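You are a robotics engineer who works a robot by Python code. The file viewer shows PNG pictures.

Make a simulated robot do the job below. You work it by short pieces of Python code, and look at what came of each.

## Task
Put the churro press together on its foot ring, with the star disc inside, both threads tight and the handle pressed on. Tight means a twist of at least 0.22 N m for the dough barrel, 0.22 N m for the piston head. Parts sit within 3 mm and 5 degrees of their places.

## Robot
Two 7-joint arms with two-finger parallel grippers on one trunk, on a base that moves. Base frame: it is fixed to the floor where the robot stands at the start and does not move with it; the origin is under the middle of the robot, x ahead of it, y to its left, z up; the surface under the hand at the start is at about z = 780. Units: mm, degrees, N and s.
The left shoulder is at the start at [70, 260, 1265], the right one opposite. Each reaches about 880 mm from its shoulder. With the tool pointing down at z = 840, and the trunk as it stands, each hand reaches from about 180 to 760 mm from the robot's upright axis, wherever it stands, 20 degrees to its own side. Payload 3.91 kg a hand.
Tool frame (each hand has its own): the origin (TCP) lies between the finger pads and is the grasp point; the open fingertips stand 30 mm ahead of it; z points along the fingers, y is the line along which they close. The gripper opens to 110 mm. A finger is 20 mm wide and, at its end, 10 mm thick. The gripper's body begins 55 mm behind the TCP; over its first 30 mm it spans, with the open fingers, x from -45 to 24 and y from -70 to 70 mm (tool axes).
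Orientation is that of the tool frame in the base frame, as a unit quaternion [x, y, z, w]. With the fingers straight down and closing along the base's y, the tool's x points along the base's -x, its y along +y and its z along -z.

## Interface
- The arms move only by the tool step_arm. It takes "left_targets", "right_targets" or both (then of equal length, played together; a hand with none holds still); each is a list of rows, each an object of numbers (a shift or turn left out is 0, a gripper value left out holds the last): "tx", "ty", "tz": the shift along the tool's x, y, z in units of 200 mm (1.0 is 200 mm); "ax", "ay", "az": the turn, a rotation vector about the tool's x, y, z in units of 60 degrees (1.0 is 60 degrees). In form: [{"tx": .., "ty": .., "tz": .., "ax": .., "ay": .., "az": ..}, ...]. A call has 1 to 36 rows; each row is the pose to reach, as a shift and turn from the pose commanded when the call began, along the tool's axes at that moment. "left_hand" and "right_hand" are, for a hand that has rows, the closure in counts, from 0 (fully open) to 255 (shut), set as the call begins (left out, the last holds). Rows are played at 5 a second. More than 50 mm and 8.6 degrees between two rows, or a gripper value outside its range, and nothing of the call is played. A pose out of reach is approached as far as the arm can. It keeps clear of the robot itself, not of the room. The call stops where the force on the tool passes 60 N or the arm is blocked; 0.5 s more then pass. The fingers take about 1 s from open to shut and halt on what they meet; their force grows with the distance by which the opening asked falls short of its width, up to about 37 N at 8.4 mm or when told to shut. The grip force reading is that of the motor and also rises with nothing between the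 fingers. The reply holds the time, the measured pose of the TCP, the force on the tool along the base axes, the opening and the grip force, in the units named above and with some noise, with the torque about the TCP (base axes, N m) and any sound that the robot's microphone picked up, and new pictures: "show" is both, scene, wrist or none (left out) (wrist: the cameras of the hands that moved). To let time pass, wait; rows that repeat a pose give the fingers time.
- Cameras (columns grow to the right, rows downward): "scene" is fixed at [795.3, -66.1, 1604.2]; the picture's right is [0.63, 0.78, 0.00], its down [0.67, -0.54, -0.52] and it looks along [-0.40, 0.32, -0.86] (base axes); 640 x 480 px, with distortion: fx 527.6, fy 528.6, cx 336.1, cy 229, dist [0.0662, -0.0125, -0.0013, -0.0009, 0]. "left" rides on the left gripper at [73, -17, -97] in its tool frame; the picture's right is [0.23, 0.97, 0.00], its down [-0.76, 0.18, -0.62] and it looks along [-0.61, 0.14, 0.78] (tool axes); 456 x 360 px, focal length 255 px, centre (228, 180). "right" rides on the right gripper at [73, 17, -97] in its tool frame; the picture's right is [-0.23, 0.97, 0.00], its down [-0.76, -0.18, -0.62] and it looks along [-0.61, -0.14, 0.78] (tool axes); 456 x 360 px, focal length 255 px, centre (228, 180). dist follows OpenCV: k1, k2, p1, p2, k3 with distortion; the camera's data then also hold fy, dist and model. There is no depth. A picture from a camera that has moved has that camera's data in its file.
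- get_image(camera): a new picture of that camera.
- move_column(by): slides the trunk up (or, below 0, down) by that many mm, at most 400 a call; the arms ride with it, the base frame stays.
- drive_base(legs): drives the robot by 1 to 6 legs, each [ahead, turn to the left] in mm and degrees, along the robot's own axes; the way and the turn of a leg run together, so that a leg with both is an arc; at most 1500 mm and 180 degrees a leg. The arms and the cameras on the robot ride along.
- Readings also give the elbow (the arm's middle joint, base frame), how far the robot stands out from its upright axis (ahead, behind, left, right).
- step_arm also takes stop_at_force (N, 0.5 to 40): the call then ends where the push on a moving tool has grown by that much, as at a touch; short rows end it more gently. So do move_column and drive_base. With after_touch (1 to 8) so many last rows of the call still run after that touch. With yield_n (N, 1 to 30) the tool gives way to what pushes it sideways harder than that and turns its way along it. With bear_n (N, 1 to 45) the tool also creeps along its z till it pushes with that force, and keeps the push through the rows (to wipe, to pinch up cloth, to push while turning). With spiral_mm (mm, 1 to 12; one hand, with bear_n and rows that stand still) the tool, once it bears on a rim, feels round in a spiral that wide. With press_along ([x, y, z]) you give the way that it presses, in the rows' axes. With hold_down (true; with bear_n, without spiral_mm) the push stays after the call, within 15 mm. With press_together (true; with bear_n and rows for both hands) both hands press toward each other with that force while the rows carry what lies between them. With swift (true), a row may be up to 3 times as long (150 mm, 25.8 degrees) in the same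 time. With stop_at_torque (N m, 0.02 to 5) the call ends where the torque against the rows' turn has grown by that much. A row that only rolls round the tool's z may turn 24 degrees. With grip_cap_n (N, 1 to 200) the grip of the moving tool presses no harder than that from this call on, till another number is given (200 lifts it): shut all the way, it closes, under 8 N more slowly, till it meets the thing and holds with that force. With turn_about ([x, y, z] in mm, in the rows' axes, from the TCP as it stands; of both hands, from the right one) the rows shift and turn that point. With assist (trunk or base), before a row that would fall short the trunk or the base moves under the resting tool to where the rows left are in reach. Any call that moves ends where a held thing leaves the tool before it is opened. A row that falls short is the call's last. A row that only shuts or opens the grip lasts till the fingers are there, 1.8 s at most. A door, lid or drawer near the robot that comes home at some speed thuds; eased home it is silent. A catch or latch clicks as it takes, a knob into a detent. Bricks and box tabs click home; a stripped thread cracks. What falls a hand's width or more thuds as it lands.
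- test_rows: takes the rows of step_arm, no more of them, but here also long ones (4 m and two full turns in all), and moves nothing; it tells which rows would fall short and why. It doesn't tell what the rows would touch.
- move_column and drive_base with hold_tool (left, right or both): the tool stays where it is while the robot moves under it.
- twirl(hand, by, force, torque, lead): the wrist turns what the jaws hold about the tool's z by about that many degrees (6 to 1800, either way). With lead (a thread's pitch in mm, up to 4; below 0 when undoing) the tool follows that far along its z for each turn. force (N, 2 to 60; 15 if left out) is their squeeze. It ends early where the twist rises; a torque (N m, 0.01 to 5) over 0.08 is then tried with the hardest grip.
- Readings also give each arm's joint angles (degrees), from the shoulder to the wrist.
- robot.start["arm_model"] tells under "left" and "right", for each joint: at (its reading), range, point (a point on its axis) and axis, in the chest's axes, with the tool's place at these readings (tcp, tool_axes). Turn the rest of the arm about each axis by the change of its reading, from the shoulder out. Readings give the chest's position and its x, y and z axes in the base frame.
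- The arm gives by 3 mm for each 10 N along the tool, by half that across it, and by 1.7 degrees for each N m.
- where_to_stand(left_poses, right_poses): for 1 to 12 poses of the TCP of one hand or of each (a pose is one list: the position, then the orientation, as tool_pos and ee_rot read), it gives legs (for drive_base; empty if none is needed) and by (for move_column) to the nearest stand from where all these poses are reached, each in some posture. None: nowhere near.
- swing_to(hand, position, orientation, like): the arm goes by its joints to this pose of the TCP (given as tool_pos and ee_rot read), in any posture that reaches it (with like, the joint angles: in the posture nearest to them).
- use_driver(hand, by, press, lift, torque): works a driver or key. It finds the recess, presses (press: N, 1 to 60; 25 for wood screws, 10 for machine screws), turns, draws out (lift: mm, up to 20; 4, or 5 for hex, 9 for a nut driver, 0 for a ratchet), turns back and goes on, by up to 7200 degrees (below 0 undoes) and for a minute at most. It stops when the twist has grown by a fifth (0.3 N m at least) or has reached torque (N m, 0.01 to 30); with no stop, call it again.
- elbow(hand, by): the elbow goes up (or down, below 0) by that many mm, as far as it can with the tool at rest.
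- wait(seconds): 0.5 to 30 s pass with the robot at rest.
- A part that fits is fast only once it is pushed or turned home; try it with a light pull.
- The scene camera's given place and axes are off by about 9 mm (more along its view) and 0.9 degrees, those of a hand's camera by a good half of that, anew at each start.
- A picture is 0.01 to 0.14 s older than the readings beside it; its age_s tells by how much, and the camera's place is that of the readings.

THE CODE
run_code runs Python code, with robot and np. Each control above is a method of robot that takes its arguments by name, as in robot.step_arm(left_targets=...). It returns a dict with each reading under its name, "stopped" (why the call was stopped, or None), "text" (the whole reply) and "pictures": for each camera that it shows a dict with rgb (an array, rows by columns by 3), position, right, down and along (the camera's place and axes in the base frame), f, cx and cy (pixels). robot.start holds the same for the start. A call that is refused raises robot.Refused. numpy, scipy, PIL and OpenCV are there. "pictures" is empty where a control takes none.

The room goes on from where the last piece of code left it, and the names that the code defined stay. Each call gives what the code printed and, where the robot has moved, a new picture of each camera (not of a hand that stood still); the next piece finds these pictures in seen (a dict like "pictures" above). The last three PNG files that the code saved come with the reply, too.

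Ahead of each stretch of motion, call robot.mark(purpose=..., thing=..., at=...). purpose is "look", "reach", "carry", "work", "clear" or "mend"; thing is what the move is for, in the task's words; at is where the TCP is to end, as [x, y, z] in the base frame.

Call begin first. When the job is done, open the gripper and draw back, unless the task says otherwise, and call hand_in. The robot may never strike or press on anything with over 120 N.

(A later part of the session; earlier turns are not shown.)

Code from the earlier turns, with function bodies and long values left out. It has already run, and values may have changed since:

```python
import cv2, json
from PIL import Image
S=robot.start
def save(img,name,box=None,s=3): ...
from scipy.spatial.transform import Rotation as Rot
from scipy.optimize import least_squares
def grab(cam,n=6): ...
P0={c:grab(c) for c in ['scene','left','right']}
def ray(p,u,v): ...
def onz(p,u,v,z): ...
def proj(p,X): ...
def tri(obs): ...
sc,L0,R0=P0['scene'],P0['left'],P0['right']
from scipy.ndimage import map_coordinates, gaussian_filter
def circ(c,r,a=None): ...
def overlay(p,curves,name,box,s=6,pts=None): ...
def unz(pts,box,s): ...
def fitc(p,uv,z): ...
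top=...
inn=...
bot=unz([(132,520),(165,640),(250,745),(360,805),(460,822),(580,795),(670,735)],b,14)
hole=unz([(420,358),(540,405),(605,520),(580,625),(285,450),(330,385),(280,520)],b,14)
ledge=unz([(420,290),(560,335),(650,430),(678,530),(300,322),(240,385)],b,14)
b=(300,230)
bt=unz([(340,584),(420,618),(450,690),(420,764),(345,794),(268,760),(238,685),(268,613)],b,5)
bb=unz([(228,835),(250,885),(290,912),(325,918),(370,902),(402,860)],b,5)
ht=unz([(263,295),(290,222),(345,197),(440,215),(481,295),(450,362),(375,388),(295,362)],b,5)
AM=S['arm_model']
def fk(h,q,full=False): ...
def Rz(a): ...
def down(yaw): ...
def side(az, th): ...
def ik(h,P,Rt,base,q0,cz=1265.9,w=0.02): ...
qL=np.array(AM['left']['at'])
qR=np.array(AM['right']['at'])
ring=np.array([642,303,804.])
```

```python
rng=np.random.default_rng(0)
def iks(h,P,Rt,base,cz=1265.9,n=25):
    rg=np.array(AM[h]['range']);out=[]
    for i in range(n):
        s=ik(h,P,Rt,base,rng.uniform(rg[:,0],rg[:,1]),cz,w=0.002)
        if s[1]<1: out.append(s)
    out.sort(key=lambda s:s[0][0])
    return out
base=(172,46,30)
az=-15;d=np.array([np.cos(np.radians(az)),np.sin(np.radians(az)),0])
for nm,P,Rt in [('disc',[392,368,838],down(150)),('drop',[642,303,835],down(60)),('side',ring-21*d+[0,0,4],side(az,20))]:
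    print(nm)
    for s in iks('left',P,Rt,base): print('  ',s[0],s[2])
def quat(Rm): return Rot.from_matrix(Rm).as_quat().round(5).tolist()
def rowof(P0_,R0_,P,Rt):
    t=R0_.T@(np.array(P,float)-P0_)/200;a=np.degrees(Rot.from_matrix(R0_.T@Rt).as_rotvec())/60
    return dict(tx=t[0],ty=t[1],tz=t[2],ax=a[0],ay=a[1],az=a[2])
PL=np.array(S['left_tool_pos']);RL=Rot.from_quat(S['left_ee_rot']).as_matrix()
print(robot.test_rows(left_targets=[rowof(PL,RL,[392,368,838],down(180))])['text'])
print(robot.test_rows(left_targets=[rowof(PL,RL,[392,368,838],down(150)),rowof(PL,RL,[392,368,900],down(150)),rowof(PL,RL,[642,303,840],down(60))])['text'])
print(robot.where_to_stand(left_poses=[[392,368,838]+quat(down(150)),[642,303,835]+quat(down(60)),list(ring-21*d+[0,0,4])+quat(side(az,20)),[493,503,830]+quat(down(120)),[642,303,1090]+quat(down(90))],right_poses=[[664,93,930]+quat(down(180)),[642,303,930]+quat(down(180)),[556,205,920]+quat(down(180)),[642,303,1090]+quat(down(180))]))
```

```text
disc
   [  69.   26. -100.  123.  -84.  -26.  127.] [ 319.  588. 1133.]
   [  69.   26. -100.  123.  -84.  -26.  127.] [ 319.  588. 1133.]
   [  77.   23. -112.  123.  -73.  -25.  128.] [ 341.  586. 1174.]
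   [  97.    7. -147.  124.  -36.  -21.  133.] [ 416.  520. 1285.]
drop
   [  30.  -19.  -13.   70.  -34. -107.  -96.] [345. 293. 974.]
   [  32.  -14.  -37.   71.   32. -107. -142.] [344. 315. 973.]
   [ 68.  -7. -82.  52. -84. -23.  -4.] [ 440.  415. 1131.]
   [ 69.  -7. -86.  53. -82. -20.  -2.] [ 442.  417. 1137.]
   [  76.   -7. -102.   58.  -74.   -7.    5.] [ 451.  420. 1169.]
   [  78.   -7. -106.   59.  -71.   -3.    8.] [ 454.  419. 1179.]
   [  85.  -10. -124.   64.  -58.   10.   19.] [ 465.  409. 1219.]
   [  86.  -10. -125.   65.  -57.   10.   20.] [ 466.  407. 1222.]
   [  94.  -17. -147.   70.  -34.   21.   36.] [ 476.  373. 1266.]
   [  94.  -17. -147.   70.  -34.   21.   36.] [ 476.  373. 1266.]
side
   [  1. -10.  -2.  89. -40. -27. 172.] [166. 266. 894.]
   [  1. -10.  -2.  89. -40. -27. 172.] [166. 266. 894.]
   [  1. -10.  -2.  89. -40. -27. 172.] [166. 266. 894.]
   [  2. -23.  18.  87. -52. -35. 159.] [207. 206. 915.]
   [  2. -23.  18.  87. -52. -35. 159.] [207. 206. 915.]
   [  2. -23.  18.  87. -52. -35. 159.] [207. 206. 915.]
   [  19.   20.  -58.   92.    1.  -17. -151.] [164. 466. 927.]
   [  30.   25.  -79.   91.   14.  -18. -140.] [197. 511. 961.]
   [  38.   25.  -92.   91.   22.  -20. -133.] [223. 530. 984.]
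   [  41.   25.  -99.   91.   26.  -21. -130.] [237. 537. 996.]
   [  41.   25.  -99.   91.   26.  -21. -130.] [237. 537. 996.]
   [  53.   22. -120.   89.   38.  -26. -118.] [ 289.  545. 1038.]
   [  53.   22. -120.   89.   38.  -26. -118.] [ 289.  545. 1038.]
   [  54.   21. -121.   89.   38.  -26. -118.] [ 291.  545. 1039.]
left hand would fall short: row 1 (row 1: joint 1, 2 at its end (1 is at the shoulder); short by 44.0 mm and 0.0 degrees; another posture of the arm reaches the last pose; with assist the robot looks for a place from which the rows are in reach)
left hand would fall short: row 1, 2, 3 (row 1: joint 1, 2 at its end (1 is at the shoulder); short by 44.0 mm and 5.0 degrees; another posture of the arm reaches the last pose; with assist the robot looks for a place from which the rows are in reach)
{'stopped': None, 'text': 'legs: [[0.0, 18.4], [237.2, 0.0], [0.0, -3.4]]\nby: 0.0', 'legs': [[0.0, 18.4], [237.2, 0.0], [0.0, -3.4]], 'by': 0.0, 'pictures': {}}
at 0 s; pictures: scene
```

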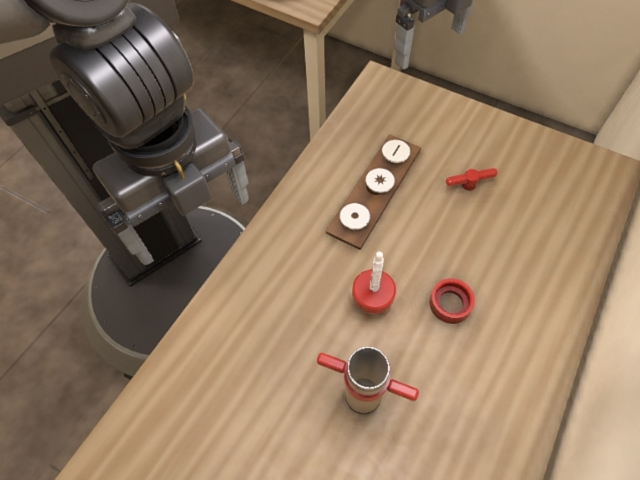

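```python
print('wall',onz(sc,340,45,0),onz(sc,590,133,0),'leg',onz(sc,315,140,0),'other table',onz(sc,319,28,780))
ST={}
def upd(r):
    for k,v in r.items():
        if k not in('text','pictures'): ST[k]=v
    return r
upd(S)
def pose(h): return np.array(ST[h+'_tool_pos'],float),Rot.from_quat(ST[h+'_ee_rot']).as_matrix()
VIEWS=[]
def addview(cam,p,tag):
    p=dict(p);p['cam']=cam;p['tag']=tag;VIEWS.append(p);return p
for c in P0: P0[c]=addview(c,P0[c],c+'0')
sc,L0,R0=P0['scene'],P0['left'],P0['right']
robot.mark(purpose='reach',thing='star disc',at=[392,368,838])
r=upd(robot.drive_base(legs=[[195,28]]))
print(r['text'])
L1=addview('left',grab('left'),'L1');R1=addview('right',grab('right'),'R1')
save(L1['rgb'],'a.png',None,2);save(R1['rgb'],'b.png',None,2)
```

```text
wall [-684.33053691 1152.75052632    0.        ] [ 329.80998875 1588.75481668    0.        ] leg [-3.25146633e+02  7.32985629e+02 -2.27373675e-13] other table [-40.07005451 558.1842753  780.        ]
time_s: 2.5
left_tool_pos: [291.2, 631.1, 1070.7]
left_ee_rot: [-0.244, 0.97, 0.0, 0.0]
left_ft_force: [-0.3, -0.7, -0.1]
left_wrist_torque: [0.0, 0.01, 0.0]
left_grip_width: 109.9
left_grasp_force: 0.1
left_joint angles: [-25.2, 120.6, 14.9, 127.6, -62.5, 13.7, 141.7]
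left_elbow: [74.0, 644.6, 1433.4]
right_tool_pos: [589.7, 263.8, 1135.8]
right_ee_rot: [-0.244, 0.97, 0.0, 0.0]
right_ft_force: [0.3, -0.8, -0.3]
right_wrist_torque: [0.01, -0.02, 0.03]
right_grip_width: 109.9
right_grasp_force: 0.1
right_joint angles: [117.4, 0.6, -100.0, 99.2, -75.8, 25.5, -170.7]
right_elbow: [655.2, 32.5, 1434.6]
trunk travel left (down, up): [-775.0, 165.0]
robot x, y, heading: [184.7, 44.0, 28.0]
stands out: [502.0, 284.0, 665.0, 323.0]
chest position: [187.6, 46.6, 1264.7]
chest axes: [[0.881, 0.4731, 0.0003], [-0.4731, 0.881, 0.0003], [-0.0001, -0.0004, 1.0]]
at 2 s; pictures: scene, right, left, a.png, b.png
```

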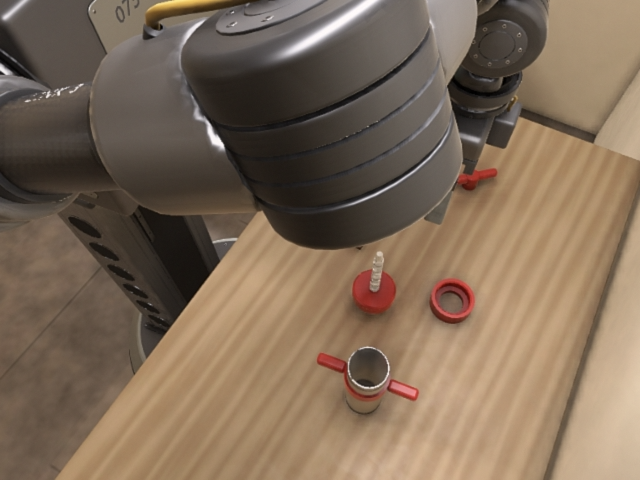

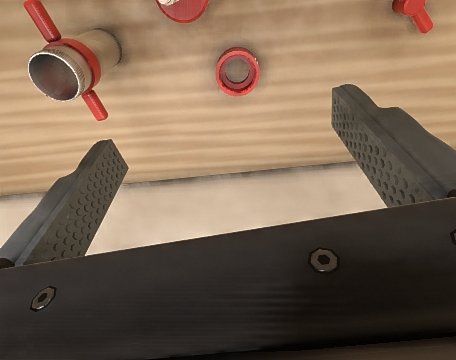

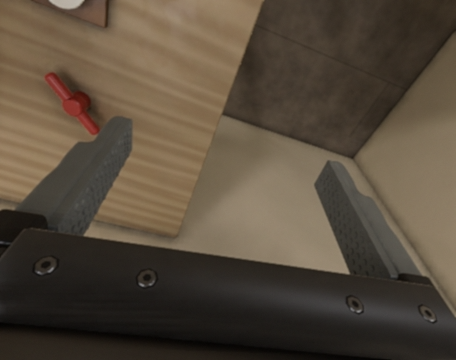

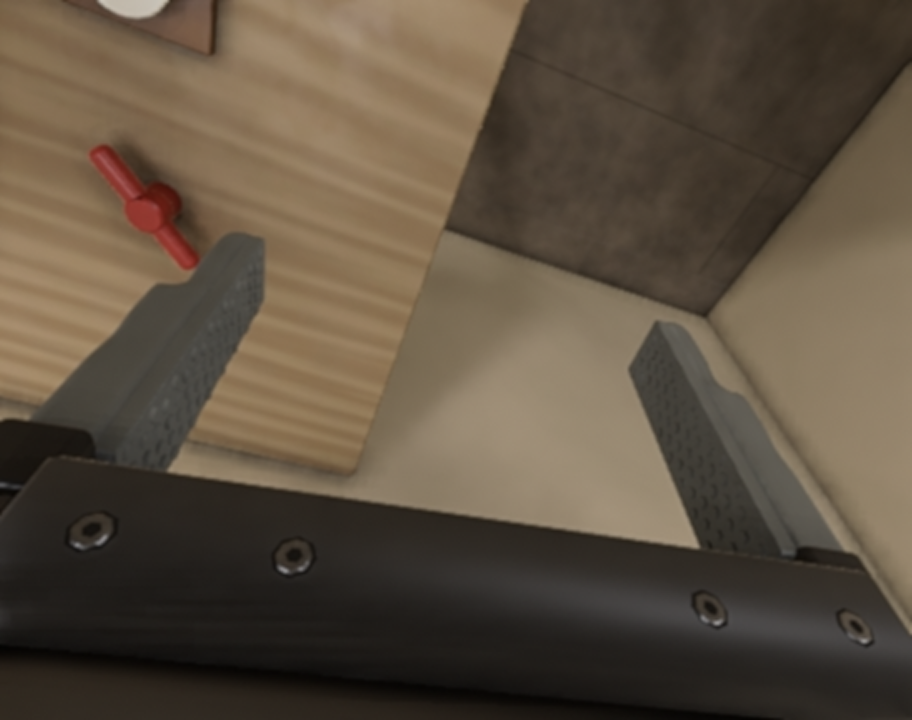

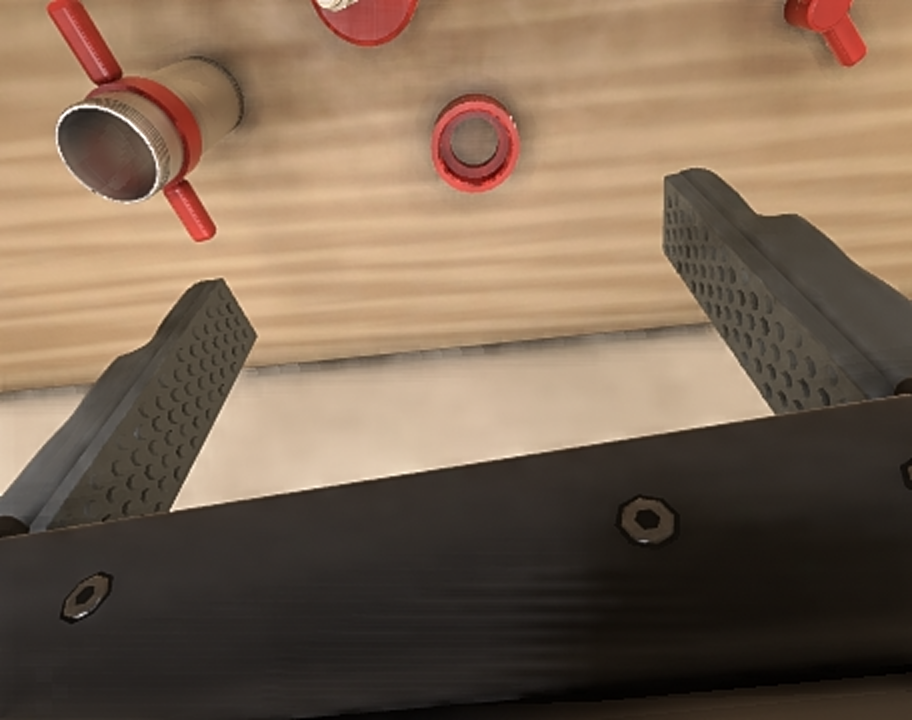

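```python
def tile(items,name):
    ims=[]
    for img,box,s in items:
        im=cv2.resize(img[box[1]:box[3],box[0]:box[2]],None,fx=s,fy=s,interpolation=cv2.INTER_CUBIC);ims.append(im)
    rows=[np.concatenate(ims[i:i+2],1) for i in range(0,len(ims),2)]
    Image.fromarray(np.concatenate(rows,0)).save(name)
def gam(img,g=0.6): return (255*(img/255.)**g).astype(np.uint8)
tile([(L0['rgb'],(95,105,155,165),8),(L0['rgb'],(300,145,360,205),8),(R1['rgb'],(80,125,140,185),8),(R1['rgb'],(315,75,375,135),8)],'a.png')
save(R1['rgb'],'b.png',(10,0,140,130),8)
save(R1['rgb'],'c.png',(203,36,273,106),14)
for k in ('position','right','down','along'): print(L1[k],R1[k])
```

```text
[ 234.   581.6 1169. ] [ 517.3  244.1 1235.7]
[-6.613e-01  7.501e-01  2.000e-04] [-2.602e-01  9.655e-01  4.000e-04]
[0.5864 0.5168 0.6237] [0.7548 0.2032 0.6236]
[ 0.4677  0.4126 -0.7816] [ 0.6021  0.1625 -0.7816]
at 2 s; pictures: a.png, b.png, c.png
```

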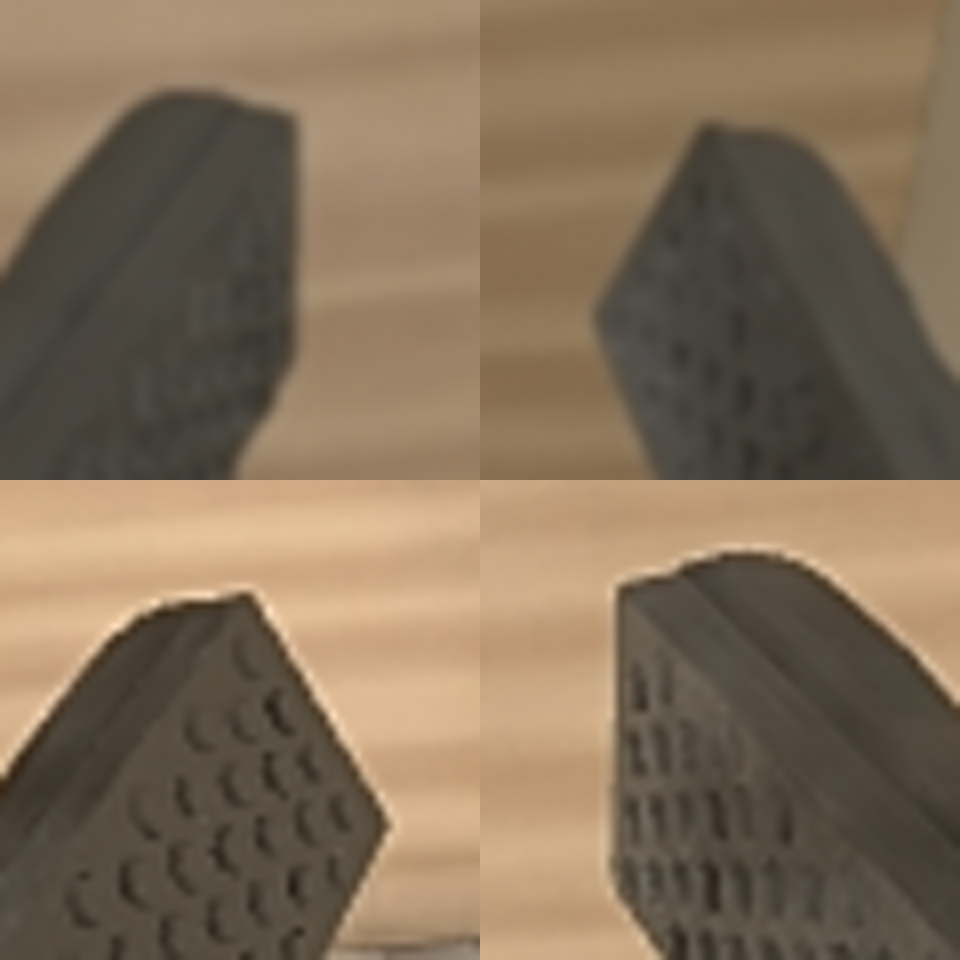

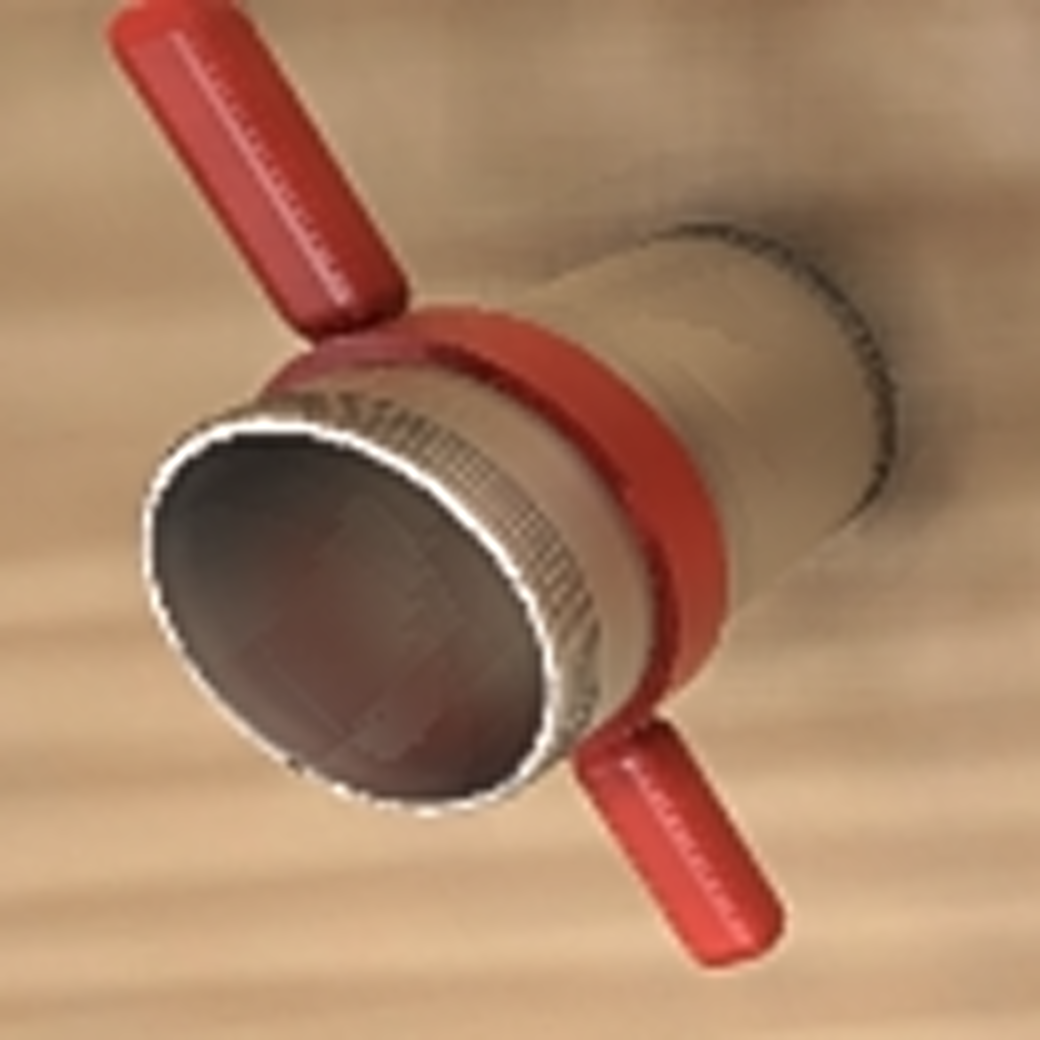

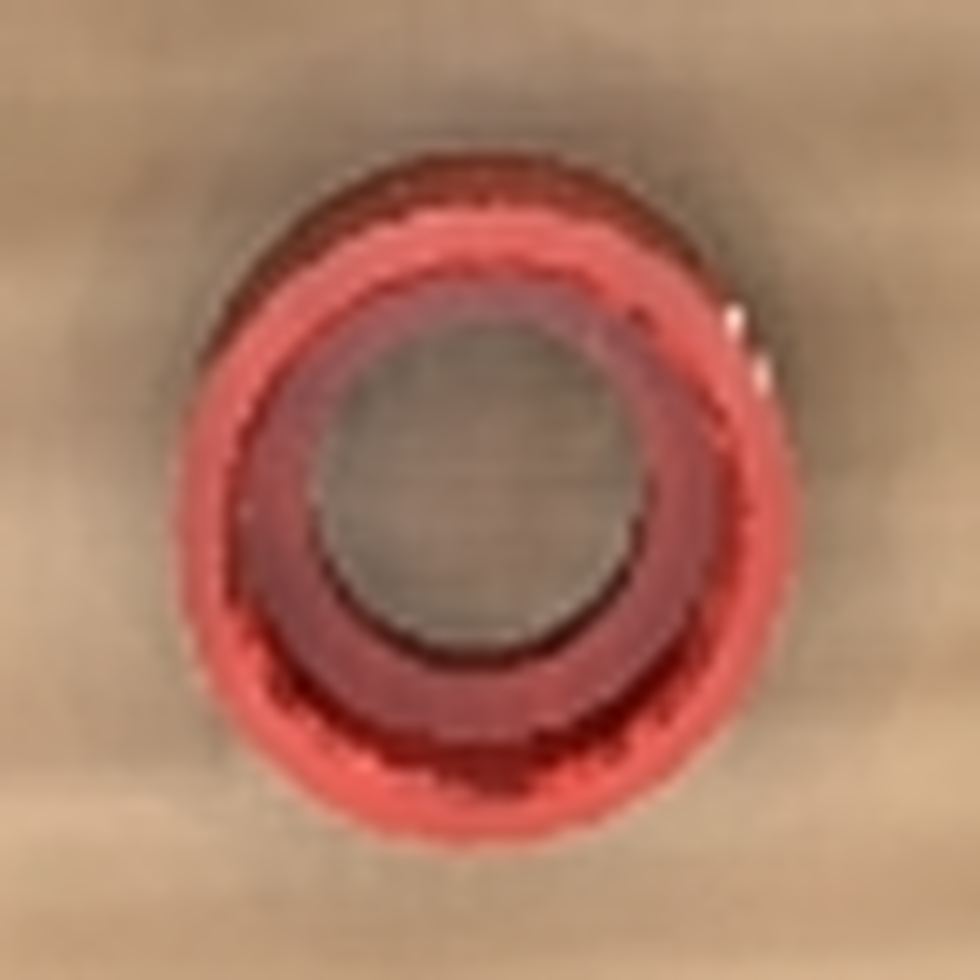

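```python
for i in range(4):
    r=robot.get_image(camera='right');print(r['pictures']['right']['position'],r['pictures']['right']['along'],r.get('right_tool_pos'),r.get('right_ee_rot'))
print(r['text'])
```

```text
[ 517.3  244.1 1235.7] [ 0.6021  0.1625 -0.7816] None None
[ 517.3  244.1 1235.7] [ 0.6021  0.1625 -0.7816] None None
[ 517.3  244.1 1235.7] [ 0.6021  0.1625 -0.7816] None None
[ 517.3  244.1 1235.7] [ 0.6021  0.1625 -0.7816] None None
taken
at 2 s; pictures: none, as the robot has not moved
```

```python
for i in range(3):
    r=upd(robot.wait(seconds=0.5))
    p=robot.get_image(camera='right')['pictures']['right'];pl=robot.get_image(camera='left')['pictures']['left']
    print(r['right_tool_pos'],r['right_ee_rot'],p['position'],r['left_tool_pos'],pl['position'],r['chest position'])
print(r['text'])
```

```text
[587.8, 265.5, 1135.5] [-0.245, 0.97, 0.0, 0.0] [ 516.7  246.2 1234.2] [289.9, 631.1, 1070.4] [ 234.2  581.8 1167.8] [187.7, 48.3, 1265.3]
[587.9, 265.6, 1135.4] [-0.244, 0.97, -0.001, 0.0] [ 516.7  246.3 1234.2] [290.0, 631.2, 1070.3] [ 234.3  582.  1167.6] [187.7, 48.5, 1265.3]
[587.9, 265.6, 1135.4] [-0.244, 0.97, -0.001, 0.0] [ 516.8  246.3 1234.2] [290.0, 631.2, 1070.3] [ 234.4  582.  1167.6] [187.8, 48.5, 1265.3]
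time_s: 4.0
left_tool_pos: [290.0, 631.2, 1070.3]
left_ee_rot: [-0.244, 0.97, 0.0, 0.0]
left_ft_force: [0.2, 0.0, -0.7]
left_mean force: [-0.24, 0.5, 0.4]
left_wrist_torque: [0.03, -0.02, 0.01]
left_grip_width: 109.9
left_grasp_force: 0.1
left_joint angles: [-25.2, 120.6, 14.9, 127.6, -62.5, 13.7, 141.7]
left_elbow: [70.8, 644.3, 1431.7]
right_tool_pos: [587.9, 265.6, 1135.4]
right_ee_rot: [-0.244, 0.97, -0.001, 0.0]
right_ft_force: [-0.2, -0.1, 0.1]
right_mean force: [-0.22, 0.38, -0.19]
right_wrist_torque: [0.01, 0.01, -0.02]
right_grip_width: 109.9
right_grasp_force: 0.1
right_joint angles: [117.4, 0.6, -100.0, 99.2, -75.8, 25.5, -170.7]
right_elbow: [655.2, 32.5, 1434.6]
trunk travel left (down, up): [-775.0, 165.0]
robot x, y, heading: [184.7, 44.0, 28.0]
stands out: [503.0, 284.0, 666.0, 323.0]
chest position: [187.8, 48.5, 1265.3]
chest axes: [[0.881, 0.4731, -0.0002], [-0.4731, 0.881, -0.0003], [0.0, 0.0004, 1.0]]
at 4 s; pictures: scene
```

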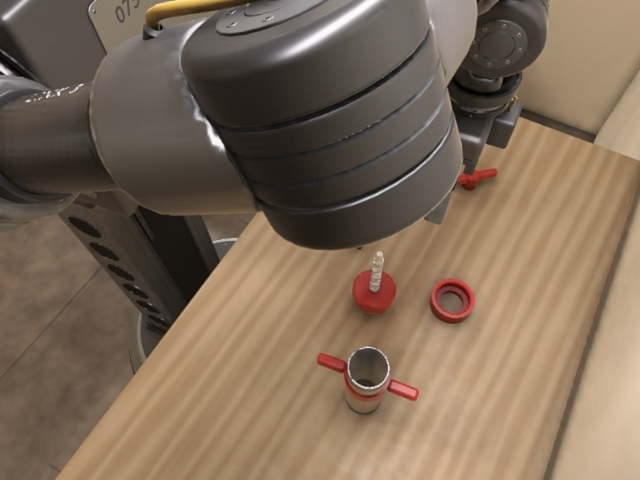

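```python
R2=addview('right',grab('right'),'R2');L2=addview('left',grab('left'),'L2')
def shift(a,b,box):
    g=lambda p:cv2.cvtColor(p['rgb'][box[1]:box[3],box[0]:box[2]],cv2.COLOR_RGB2GRAY).astype(np.float32)
    W=np.eye(2,3,dtype=np.float32);cv2.findTransformECC(g(a),g(b),W,cv2.MOTION_TRANSLATION,(3,100,1e-6),None,3);return W[:,2]
print(shift(R1,R2,(203,36,273,106)),proj(R2,ring)-proj(R1,ring))
print(shift(R1,R2,(10,10,130,125)),proj(R2,[664,93,900])-proj(R1,[664,93,900]))
print(shift(L1,L2,(35,65,90,125)),proj(L2,[493,503,818])-proj(L1,[493,503,818]))
for k in ('position','right','down','along'): print(L2[k],R2[k])
```

```text
[-0.26019785 -0.13197853] [[-1.6094949  -0.02992067]]
[-0.57545143 -0.275693  ] [[-2.826461   -0.44785504]]
[-0.30342197 -0.12967065] [[-0.3548877   0.56743595]]
[ 234.4  582.  1167.6] [ 516.8  246.3 1234.2]
[-6.600e-01  7.513e-01  3.000e-04] [-2.630e-01  9.648e-01  6.000e-04]
[0.5878 0.5162 0.6229] [0.7537 0.2051 0.6245]
[ 0.4677  0.4113 -0.7824] [ 0.6023  0.1648 -0.7811]
at 4 s; pictures: none, as the robot has not moved
```

```python
def ortho(M):
    U,_,Vt=np.linalg.svd(M);return U@Vt
MOUNT={'left':(np.array([73,-17,-97.]),ortho(np.array([[0.2272,0.9739,0],[-0.7612,0.1776,-0.6237],[-0.6074,0.1417,0.7816]]).T)),
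       'right':(np.array([73,17,-97.]),ortho(np.array([[-0.2272,0.9739,0],[-0.7612,-0.1776,-0.6237],[-0.6074,-0.1417,0.7816]]).T))}
def corr(p,x,dv=None):
    Rc=ortho(np.stack([p['right'],p['down'],p['along']],1));pos=np.array(p['position'],float)
    pos=pos+Rc@x[3:6];Rc=Rc@Rot.from_rotvec(np.radians(x[:3])).as_matrix()
    if dv is not None:
        pos=pos+dv[3:6];Rc=Rot.from_rotvec(np.radians(dv[:3])).as_matrix()@Rc
    q=dict(p);q['position']=pos;q['right'],q['down'],q['along']=Rc.T;return q
def toolcam(h):
    t,Rm=MOUNT[h];return dict(position=t,right=Rm[:,0],down=Rm[:,1],along=Rm[:,2],f=255.,cx=228.,cy=180.)
def norm_uv(p,uv):
    K=np.array([[p['f'],0,p['cx']],[0,p.get('fy',p['f']),p['cy']],[0,0,1.]])
    return cv2.undistortPoints(np.array(uv,float).reshape(-1,1,2),K,np.array(p.get('dist',np.zeros(5)),float))[:,0]
def cres(p,n,c,r):
    Rc=np.stack([p['right'],p['down'],p['along']],1);D=np.c_[n,np.ones(len(n))]@Rc.T
    o=p['position'];t=(c[2]-o[2])/D[:,2];X=o+D*t[:,None]
    return (np.linalg.norm(X[:,:2]-c[:2],axis=1)-r)/t*p['f']
def pres(p,n,X):
    v=X-p['position'];return (np.array([v@p['right'],v@p['down']])/(v@p['along'])-n)*p['f']
PAR={};PRI={}
def par(n,v,sd=None):
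    PAR[n]=np.atleast_1d(np.array(v,float))
    if sd is not None: PRI[n]=(PAR[n].copy(),np.array(sd,float))
par('scene',np.zeros(6),[.6,.6,.6,5,5,9]);par('left',np.zeros(6),[.5,.5,.5,4,4,6]);par('right',np.zeros(6),[.5,.5,.5,4,4,6])
par('tz',780,3);par('fw',10,1);par('fz',30,0.5)
OBS=[]
def vw(p,P):
    if p['cam']=='scene': return corr(p,P['scene'])
    return corr(p,P[p['cam']],P['v'+p['tag']])
def need(p):
    if p['cam']!='scene' and 'v'+p['tag'] not in PAR: par('v'+p['tag'],np.zeros(6),[.08,.08,.12,1,1,1])
def opt(p,uv,fn,sd=0.5,name=''):
    need(p);n=norm_uv(p,[uv])[0]
    if isinstance(fn,str): name=fn;fn=(lambda k:(lambda P:P[k]))(fn)
    OBS.append((p['tag']+':'+name,lambda P,V:pres(V[p['tag']],n,fn(P))/sd))
def ocirc(p,uv,fn,sd=0.5,name=''):
    need(p);n=norm_uv(p,uv);k=max(1,np.sqrt(len(n)/8))
    OBS.append((p['tag']+':'+name,lambda P,V:cres(V[p['tag']],n,*fn(P))/sd/k))
def ofing(h,uv,sx,y,sd=0.5):
    n=norm_uv(toolcam(h),[uv])[0]
    OBS.append((h+':finger',lambda P,V:pres(V[h],n,np.array([sx*P['fw'][0],y,P['fz'][0]]))/sd))
def solve(show=True):
    ks=list(PAR);sz=[len(PAR[k]) for k in ks];ix=np.r_[0,np.cumsum(sz)]
    un=lambda x:{k:x[ix[i]:ix[i+1]] for i,k in enumerate(ks)}
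    def views(P):
        V={p['tag']:vw(p,P) for p in VIEWS if p['cam']=='scene' or 'v'+p['tag'] in P}
        for h in('left','right'):V[h]=corr(toolcam(h),P[h])
        return V
    def f(x):
        P=un(x);V=views(P)
        return np.concatenate([o(P,V) for _,o in OBS]+[(P[k]-m)/s for k,(m,s) in PRI.items()])
    s=least_squares(f,np.concatenate([PAR[k] for k in ks]),loss='soft_l1',f_scale=2,x_scale='jac')
    PAR.update(un(s.x));sd=un(np.sqrt(np.diag(np.linalg.pinv(s.jac.T@s.jac))))
    V=views(PAR)
    if show:
        for k in ks:
            if k[0]!='v': print(k,PAR[k].round(2),'+-',sd[k].round(1))
        print([(n,round(float(np.sqrt(np.mean(o(PAR,V)**2))),1)) for n,o in OBS if np.sqrt(np.mean(o(PAR,V)**2))>1.2])
    return V
# fingers
for uv,sx,y in [(unz([(298,116)],(95,105),8)[0],1,-55),(unz([(298,358)],(95,105),8)[0],-1,-55),(unz([(706-480,122)],(300,145),8)[0],1,55),(unz([(593-480,317)],(300,145),8)[0],-1,55)]: ofing('left',uv,sx,y)
for uv,sx,y in [(unz([(250,592-480)],(80,125),8)[0],1,-55),(unz([(391,824-480)],(80,125),8)[0],-1,-55),(unz([(617-480,586-480)],(315,75),8)[0],1,55),(unz([(612-480,888-480)],(315,75),8)[0],-1,55)]: ofing('right',uv,sx,y)
for n,v in dict(star=[392,368,810],round=[423,280,810],slit=[360,437,810],hand=[493,503,818],c1=[408,226,790],c2=[472,252,790],c3=[376,491,790],c4=[312,465,790],ring=[642,303],ringd=[24,35,28,19.5,12],bar=[664,93],bard=[140,27.5],head=[556,205],headd=[50,35,160]).items(): par(n,v)
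for n,a,b in [('star',(379.8,179.3),(150.6,55.1)),('round',(354.6,215),(82.1,63.4)),('slit',(395.8,150),(208.6,42.1)),('hand',(471.6,174),(234.1,145.1)),('c1',(325.6,231.6),(44.6,37.1)),('c2',(359.6,247.6),(72.1,89.9)),('c3',(420.2,147.2),(245.9,62.1)),('c4',(389,134.2),(239.1,1.1))]:
    opt(sc,a,n);opt(L0,b,n)
opt(L1,(72.8,106),'hand',0.8);opt(L1,(105.5,26.3),'c3',0.8)
f_rt=lambda P:(np.r_[P['ring'],P['tz']+P['ringd'][0]],P['ringd'][1])
f_ri=lambda P:(np.r_[P['ring'],P['tz']+P['ringd'][0]],P['ringd'][2])
f_rb=lambda P:(np.r_[P['ring'],P['tz']],P['ringd'][1])
f_rh=lambda P:(np.r_[P['ring'],P['tz']+P['ringd'][4]],P['ringd'][3])
f_bt=lambda P:(np.r_[P['bar'],P['tz']+P['bard'][0]],P['bard'][1])
f_bb=lambda P:(np.r_[P['bar'],P['tz']],P['bard'][1])
f_ht=lambda P:(np.r_[P['head'],P['tz']+P['headd'][0]],P['headd'][1])
f_tip=lambda P:np.r_[P['head'],P['tz']+P['headd'][2]]
ocirc(sc,top,f_rt,name='rt');ocirc(sc,inn,f_ri,name='ri');ocirc(sc,bot,f_rb,name='rb');ocirc(sc,hole,f_rh,name='rh');ocirc(sc,bt,f_bt,name='bt');ocirc(sc,bb,f_bb,name='bb');ocirc(sc,ht,f_ht,1,name='ht')
opt(sc,(379.2,253.8),f_tip,name='tip');opt(R0,(416.8,103.2),f_tip,name='tip')
b=(203,36)
ocirc(R1,unz([(485,205),(660,255),(770,400),(802,530),(750,705),(620,820),(480,848),(320,800),(210,670),(175,520),(215,360),(330,250)],b,14),f_rt,name='rt')
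ocirc(R1,unz([(485,260),(650,315),(745,500),(690,690),(500,792),(290,705),(228,520),(300,335)],b,14),f_ri,name='ri')
ocirc(R1,unz([(215,340),(290,230),(390,168),(490,152),(600,178),(690,245)],b,14),f_rb,name='rb')
ocirc(R1,unz([(310,510),(345,605),(480,672),(610,610),(652,500),(600,365),(480,318),(350,375)],b,14),f_rh,name='rh')
b=(10,0)
ocirc(R1,unz([(140,535),(175,445),(270,417),(400,450),(510,555),(560,690),(530,778),(430,814),(300,775),(190,665)],b,8),f_bt,name='bt')
ocirc(R1,unz([(680,226),(760,236),(840,290),(888,380),(893,450),(865,510)],b,8),f_bb,name='bb')
b=(256,20)
ocirc(R0,unz([(191,830),(215,775),(290,745),(355,760),(377,800),(345,858),(270,884),(210,870)],b,5),f_bt,name='bt')
ocirc(R0,unz([(113,565),(135,527),(185,509),(235,517),(262,545)],b,5),f_bb,name='bb')
ocirc(R0,unz([(466,285),(495,205),(560,148),(630,133),(688,165),(706,215),(690,275),(570,371)],b,5),f_ht,1,name='ht')
ocirc(R0,unz([(860,318),(915,335),(936,385),(910,450),(850,497),(810,510)],b,5),f_rt,name='rt')
ocirc(L0,unz([(33,555),(60,525),(130,530),(200,575),(228,625),(205,658),(165,665),(90,630)],(0,0),4),f_ht,1.5,name='ht')
V=solve()
```

```text
scene [-0.45  0.31  0.28 -7.21 -4.01 -5.95] +- [0.2 0.1 0.2 2.3 2.5 3.1]
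left [ 0.1  -0.57 -0.2  -0.16 -5.85  0.83] +- [0.3 0.3 0.1 0.8 0.8 0.5]
right [-0.59 -0.25  0.38  4.97  2.31 17.  ] +- [0.2 0.2 0.1 0.5 0.5 0.5]
tz [779.44] +- [2.]
fw [9.49] +- [0.1]
fz [29.94] +- [0.5]
star [390.58 364.62 804.13] +- [1.2 1.1 2.2]
round [421.25 276.45 805.02] +- [1.2 1.2 2.1]
slit [358.5  435.41 804.27] +- [1.2 1.2 2.5]
hand [493.39 502.11 809.54] +- [1.5 1.4 2.2]
c1 [405.64 221.83 784.2 ] +- [1.2 1.3 2.2]
c2 [470.56 247.8  785.61] +- [1.3 1.2 2.2]
c3 [374.62 489.37 786.17] +- [1.3 1.3 2.4]
c4 [309.82 463.1  786.26] +- [1.3 1.3 2.9]
ring [645.15 298.63] +- [1.3 1.2]
ringd [23.51 35.24 28.77 19.91  8.06] +- [1.  0.2 0.3 0.3 1.4]
bar [666.08  86.49] +- [1.4 1.1]
bard [148.81  27.37] +- [1.1 0.2]
head [558.08 200.  ] +- [1.1 1.1]
headd [ 52.12  33.82 167.47] +- [1.7 0.4 1.6]
[('right0:bb', 1.8)]
at 4 s; pictures: none, as the robot has not moved
```

```python
base=(187,47,28.2)
sols=iks('left',[391,365,900],down(112),base)
for s in sols: print(s[0],s[2])
qg=ik('left',[391,365,900],down(112),base,np.array([88,18,-122,125,-60,-25,90.]))[0];print(qg)
for t in np.linspace(0,1,11):
    q=qL*(1-t)+qg*t;P,Rt,pts=fk('left',q,True);Rb=Rz(base[2]);o=np.array([base[0],base[1],1265.5])
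    print((Rb@P+o).round(),(Rb@Rt[:,2]).round(2),(Rb@pts[3]+o).round())
```

```text
[  80.   26. -104.  137.  -84.  -20.  105.] [ 366.  594. 1196.]
[  80.   26. -104.  137.  -84.  -20.  105.] [ 366.  594. 1196.]
[  80.   26. -104.  137.  -84.  -20.  105.] [ 366.  594. 1196.]
[  80.   26. -104.  137.  -84.  -20.  105.] [ 366.  594. 1196.]
[  80.   26. -104.  137.  -84.  -20.  105.] [ 366.  594. 1196.]
[  89.   23. -117.  136.  -71.  -20.  104.] [ 385.  585. 1245.]
[ 106.    8. -147.  136.  -37.  -22.  102.] [ 436.  513. 1347.]
[  93.   20. -124.  136.  -63.  -21.  104.]
[ 291.  631. 1071.] [ 0.  0. -1.] [  73.  645. 1434.]
[ 252.  634. 1038.] [ 0.07 -0.06 -1.  ] [  12.  650. 1388.]
[240. 611. 993.] [ 0.14 -0.16 -0.98] [ -23.  653. 1327.]
[253. 568. 950.] [ 0.2  -0.27 -0.94] [ -27.  656. 1260.]
[285. 511. 917.] [ 0.23 -0.38 -0.9 ] [  -2.  660. 1197.]
[323. 448. 900.] [ 0.22 -0.47 -0.85] [  49.  662. 1150.]
[354. 387. 895.] [ 0.17 -0.52 -0.84] [ 118.  662. 1125.]
[372. 339. 895.] [ 0.09 -0.51 -0.85] [ 197.  655. 1126.]
[380. 315. 894.] [ 0.02 -0.43 -0.9 ] [ 275.  639. 1153.]
[383. 321. 892.] [-0.02 -0.25 -0.97] [ 344.  613. 1203.]
[392. 360. 898.] [ 0.   -0.01 -1.  ] [ 397.  574. 1267.]
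at 4 s; pictures: none, as the robot has not moved
```

```python
robot.mark(purpose='reach',thing='star disc',at=[391,365,900])
r=upd(robot.swing_to(hand='left',position=[391,365,900],orientation=quat(down(112)),like=[93,20,-124,136,-63,-21,104]))
print(r['text'])
L3=addview('left',grab('left'),'L3')
save(L3['rgb'],'a.png',(100,20,356,220),4)
```

```text
time_s: 8.5
left_tool_pos: [393.0, 365.0, 900.2]
left_ee_rot: [0.56, 0.828, 0.0, -0.001]
left_ft_force: [1.2, -0.1, 1.0]
left_wrist_torque: [0.01, -0.01, -0.03]
left_grip_width: 109.9
left_grasp_force: 0.1
left_joint angles: [94.2, 20.1, -124.6, 136.6, -63.1, -20.5, 104.0]
left_elbow: [399.0, 575.5, 1272.1]
right_tool_pos: [588.2, 265.0, 1135.4]
right_ee_rot: [-0.244, 0.97, 0.0, 0.0]
right_ft_force: [-0.2, 0.7, 0.4]
right_wrist_torque: [0.02, -0.02, 0.02]
right_grip_width: 109.9
right_grasp_force: 0.1
right_joint angles: [117.5, 0.6, -99.9, 99.1, -75.9, 25.7, -170.8]
right_elbow: [655.2, 32.5, 1434.6]
trunk travel left (down, up): [-775.0, 165.0]
robot x, y, heading: [184.7, 43.9, 28.0]
stands out: [507.0, 284.0, 446.0, 323.0]
chest position: [187.9, 45.3, 1262.8]
chest axes: [[0.881, 0.4732, -0.0002], [-0.4732, 0.881, 0.0003], [0.0003, -0.0002, 1.0]]
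at 9 s; pictures: scene, left, a.png
```

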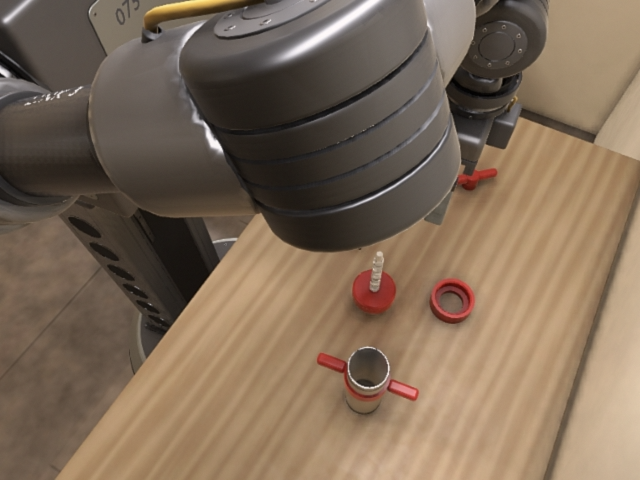

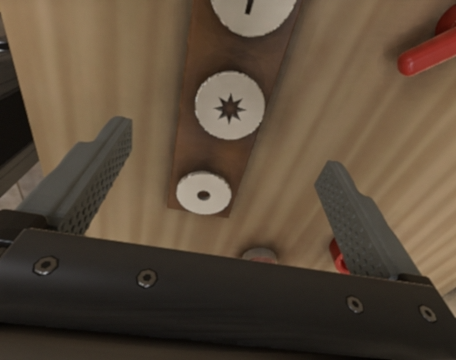

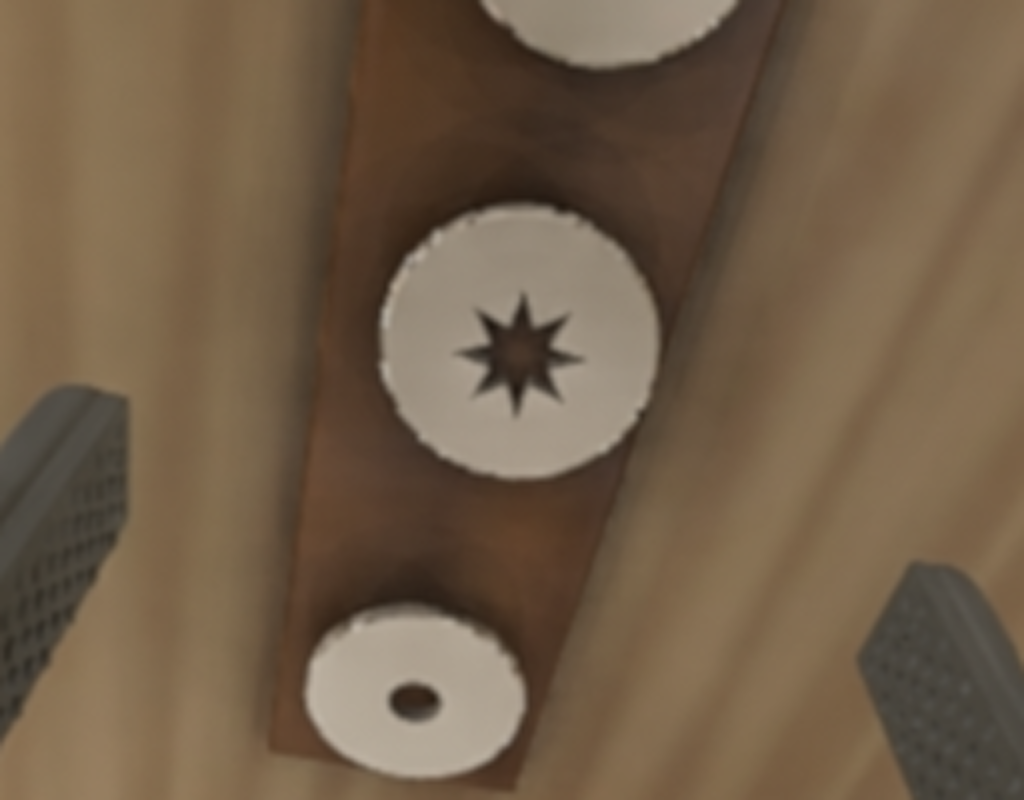

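```python
def edges(p,pc,c,r,feat,sign,rng_=3,angs=None,minq=0):
    # edge points near the projected circle; sign=+1: feature rises outward
    if angs is None: angs=np.arange(0,360,6)
    a=np.radians(angs);uv=proj(pc,circ(c,r,a));uo=proj(pc,circ(c,r+0.5,a));ut=proj(pc,circ(c,r,a+0.01))
    T=ut-uv;T/=np.linalg.norm(T,axis=1)[:,None];N=np.c_[T[:,1],-T[:,0]];N*=np.sign(((uo-uv)*N).sum(1))[:,None]
    F=gaussian_filter(feat(p['rgb'].astype(float)),0.5);s=np.arange(-rng_,rng_+.01,0.1);out=[];aa=[]
    for q,n,t,an in zip(uv,N,T,angs):
        if not(3<q[0]<F.shape[1]-4 and 3<q[1]<F.shape[0]-4): continue
        prof=np.mean([map_coordinates(F,[(q[1]+s*n[1]+k*t[1]),(q[0]+s*n[0]+k*t[0])],order=3,mode='nearest',prefilter=False) for k in(-1,0,1)],0)
        g=np.gradient(prof,0.1)*sign;i=np.argmax(g)
        if 0<i<len(s)-1 and g[i]>minq: out.append(q+s[i]*n);aa.append(an)
    return np.array(out)
gray=lambda a:a.mean(2)
blue=lambda a:a[...,2]
red=lambda a:(a[...,0]-a[...,1])/(a[...,0]+a[...,1]+10)*200
b=(100,20)
opt(L3,unz([(520,354)],b,4)[0],'star',0.4);opt(L3,unz([(415,701)],b,4)[0],'round',0.5)
opt(L3,unz([(269,750)],b,4)[0],'c1',0.6);opt(L3,unz([(517,791)],b,4)[0],'c2',0.6)
V=solve(False)
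par('dr',27)
f_st=lambda P:(P['star'],P['dr'][0])
for p,an in ((L3,np.arange(170,415,6)),(L0,np.arange(-90,100,8)),(sc,np.arange(40,230,10))):
    e=edges(p,V[p['tag']],PAR['star'],27,blue,-1,3,an);ocirc(p,e,f_st,0.3,'st')
V=solve()
overlay(V['L3'],[circ(PAR['star'],PAR['dr'][0]),circ(PAR['star']-[0,0,3],PAR['dr'][0]),circ(PAR['round'],PAR['dr'][0]),circ(PAR['round']-[0,0,3],PAR['dr'][0])],'a.png',(165,55,285,225),6)
save(L3['rgb'],'b.png',(165,55,285,225),6)
print(PAR['vL3'],ST['left_tool_pos'])
```

```text
scene [-0.44  0.27  0.28 -6.96 -4.15 -6.16] +- [0.2 0.1 0.2 2.3 2.4 3. ]
left [ 0.25 -0.55 -0.21 -0.19 -5.49  0.87] +- [0.2 0.2 0.1 0.7 0.7 0.5]
right [-0.56 -0.24  0.38  4.94  2.37 17.  ] +- [0.2 0.2 0.1 0.5 0.5 0.5]
tz [779.42] +- [1.9]
fw [9.49] +- [0.1]
fz [29.94] +- [0.5]
star [390.31 364.41 804.23] +- [0.8 0.8 1.6]
round [420.69 276.4  804.75] +- [0.9 1.  1.6]
slit [358.01 435.19 804.58] +- [0.9 0.9 2.1]
hand [492.81 501.95 809.63] +- [1.2 1.1 1.9]
c1 [404.85 221.59 785.02] +- [1.  1.1 1.7]
c2 [470.4  247.86 785.68] +- [1.  1.1 1.6]
c3 [374.08 489.13 786.45] +- [1.  1.  2.1]
c4 [309.31 462.85 786.59] +- [1.  1.  2.5]
ring [644.74 298.61] +- [1.1 1.1]
ringd [23.62 35.22 28.76 19.91  8.17] +- [1.  0.2 0.3 0.3 1.3]
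bar [665.77  86.51] +- [1.2 1.1]
bard [148.84  27.37] +- [1.1 0.2]
head [557.73 199.97] +- [0.9 1. ]
headd [ 52.22  33.82 167.61] +- [1.6 0.4 1.6]
dr [27.05] +- [0.2]
[('right0:bb', 1.8)]
[ 0.00897146  0.00029521  0.00986996  0.16856295  0.07014422 -0.15991875] [393.0, 365.0, 900.2]
at 9 s; pictures: a.png, b.png
```

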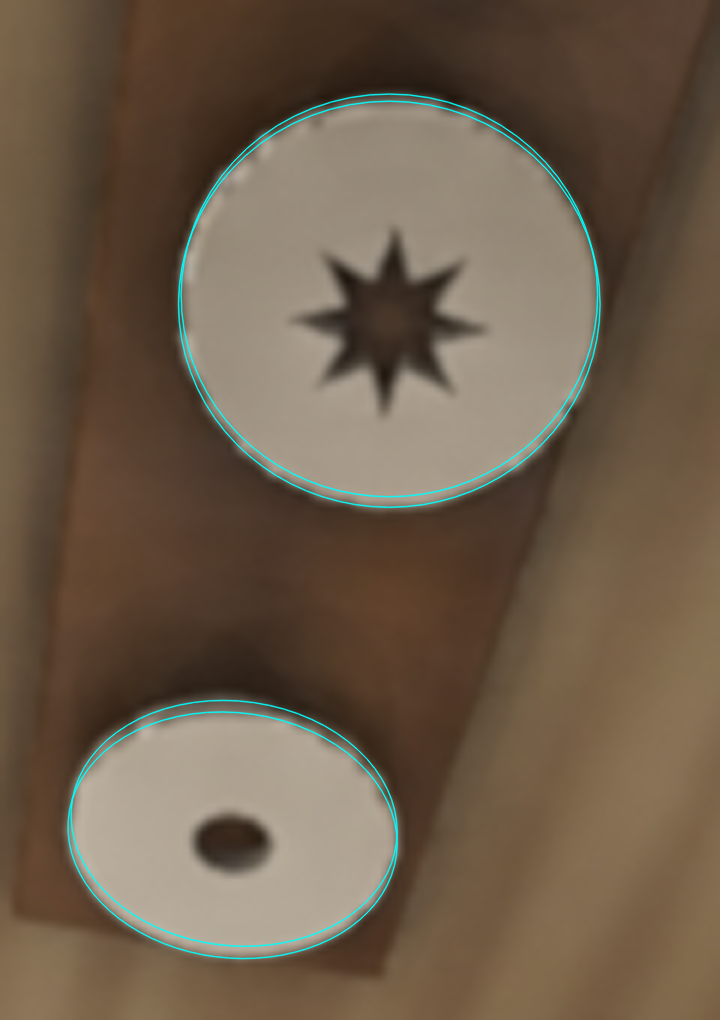

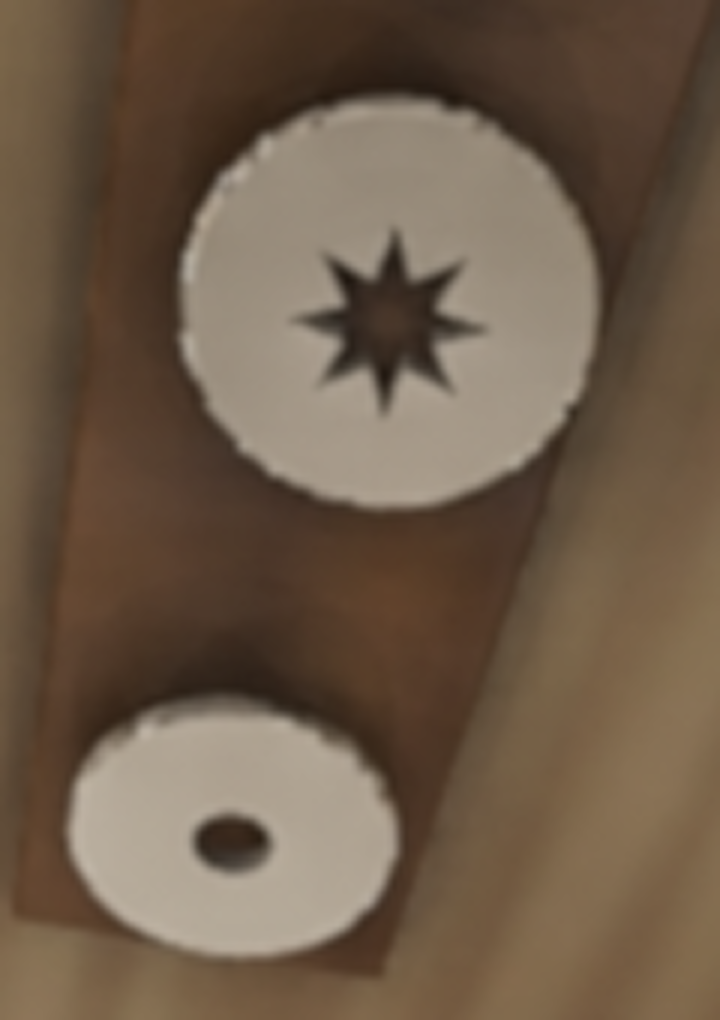

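```python
from scipy.spatial.transform import Slerp
from scipy.interpolate import PchipInterpolator
def implied(p):
    v=V[p['tag']];m=V[p['cam']]
    Rc=np.stack([v['right'],v['down'],v['along']],1);Rm=np.stack([m['right'],m['down'],m['along']],1)
    Rt=Rc@Rm.T;return v['position']-Rt@m['position'],Rt
CMD={}
def path(start,wps,n=None,mm=38,deg=7.0,smooth=True):
    Ps=np.array([start[0]]+[w[0] for w in wps],float);Rs=Rot.from_matrix([start[1]]+[w[1] for w in wps])
    dl=np.linalg.norm(np.diff(Ps,axis=0),axis=1);da=np.degrees((Rs[:-1].inv()*Rs[1:]).magnitude())
    w=np.maximum(np.maximum(dl/mm,da/deg),1e-3);s=np.r_[0,np.cumsum(w)]
    sl=Slerp(s,Rs);f=PchipInterpolator(s,Ps) if (smooth and len(s)>2) else (lambda u:np.stack([np.interp(u,s,Ps[:,i]) for i in range(3)],1))
    if n is None: n=int(np.ceil(s[-1]*1.2))+1
    t=np.arange(1,n+1)/n
    v=np.minimum(1,np.minimum((np.arange(n)+.5)/1.5,(n-np.arange(n)-.5)/2.0));u=np.cumsum(v);u=np.clip(u/u[-1]*s[-1],0,s[-1])
    return list(zip(f(u),sl(u).as_matrix()))
def rows(h,pl): return [{k:float(v) for k,v in rowof(*CMD[h],P,Rt).items()} for P,Rt in pl]
def chk(h,pl):
    pl=[CMD[h]]+pl
    return round(max(np.linalg.norm(a[0]-b[0]) for a,b in zip(pl,pl[1:])),1),round(max(np.degrees(Rot.from_matrix(a[1].T@b[1]).magnitude()) for a,b in zip(pl,pl[1:])),1)
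def brief(r,hs=('left','right')):
    print('stopped:',r['stopped'],'t',r['time_s'])
    for h in hs:
        P,Rt=pose(h)
        print(h,'pos',P,'yaw',round(np.degrees(np.arctan2(Rt[1,0],Rt[0,0])),1),'z',Rt[:,2].round(3),'F',r[h+'_ft_force'],r.get(h+'_mean force'),'T',r[h+'_wrist_torque'],'w',r[h+'_grip_width'],r[h+'_grasp_force'],'q',r[h+'_joint angles'])
    known=('time_s','left_','right_','trunk','robot x','stands','chest')
    ex=[l for l in r['text'].split('\n') if not l.startswith(known)]
    if ex: print('>>',ex)
def go(left=None,right=None,**kw):
    if left is not None: kw['left_targets']=rows('left',left)
    if right is not None: kw['right_targets']=rows('right',right)
    r=upd(robot.step_arm(**kw))
    for h,pl in (('left',left),('right',right)):
        if pl is not None: CMD[h]=pose(h) if (r['stopped'] or 'bear_n' in kw) else (np.array(pl[-1][0],float),pl[-1][1])
    brief(r,[h for h,pl in (('left',left),('right',right)) if pl is not None]);return r
cnt=lambda w:int(round(255*(1-w/110)))
Pi,Ri=implied(L3);print(Pi,Ri.round(4))
CMD['left']=(Pi,down(112));CMD['right']=(pose('right')[0],down(208.25))
tgt=np.r_[PAR['star'][:2],PAR['star'][2]-4+30]
pl=path(CMD['left'],[(tgt,down(112))],n=6);print(tgt,chk('left',pl))
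robot.mark(purpose='reach',thing='star disc',at=tgt.round(1).tolist())
r=go(left=pl,left_hand=cnt(66))
L4=addview('left',grab('left'),'L4')
save(L4['rgb'],'a.png',(130,70,330,230),5)
```

```text
[391.32732703 364.94054577 900.36254769] [[-3.735e-01  9.276e-01  2.000e-04]
 [ 9.276e-01  3.735e-01  1.400e-03]
 [ 1.200e-03  7.000e-04 -1.000e+00]]
[390.31400781 364.41054975 830.23080024] (np.float64(16.2), np.float64(0.0))
stopped: None t 10.2
left pos [389.8 364.3 829.4] yaw 111.9 z [-0.003 -0.001 -1.   ] F [0.2, 0.7, -0.2] None T [-0.03, -0.02, -0.01] w 66.0 0.0 q [83.5, 20.7, -126.8, 127.2, -60.5, -27.6, 94.9]
>> ["left joints allow a turn about the tool's z of: [270.0, -80.0]"]
at 10 s; pictures: scene, left, a.png
```

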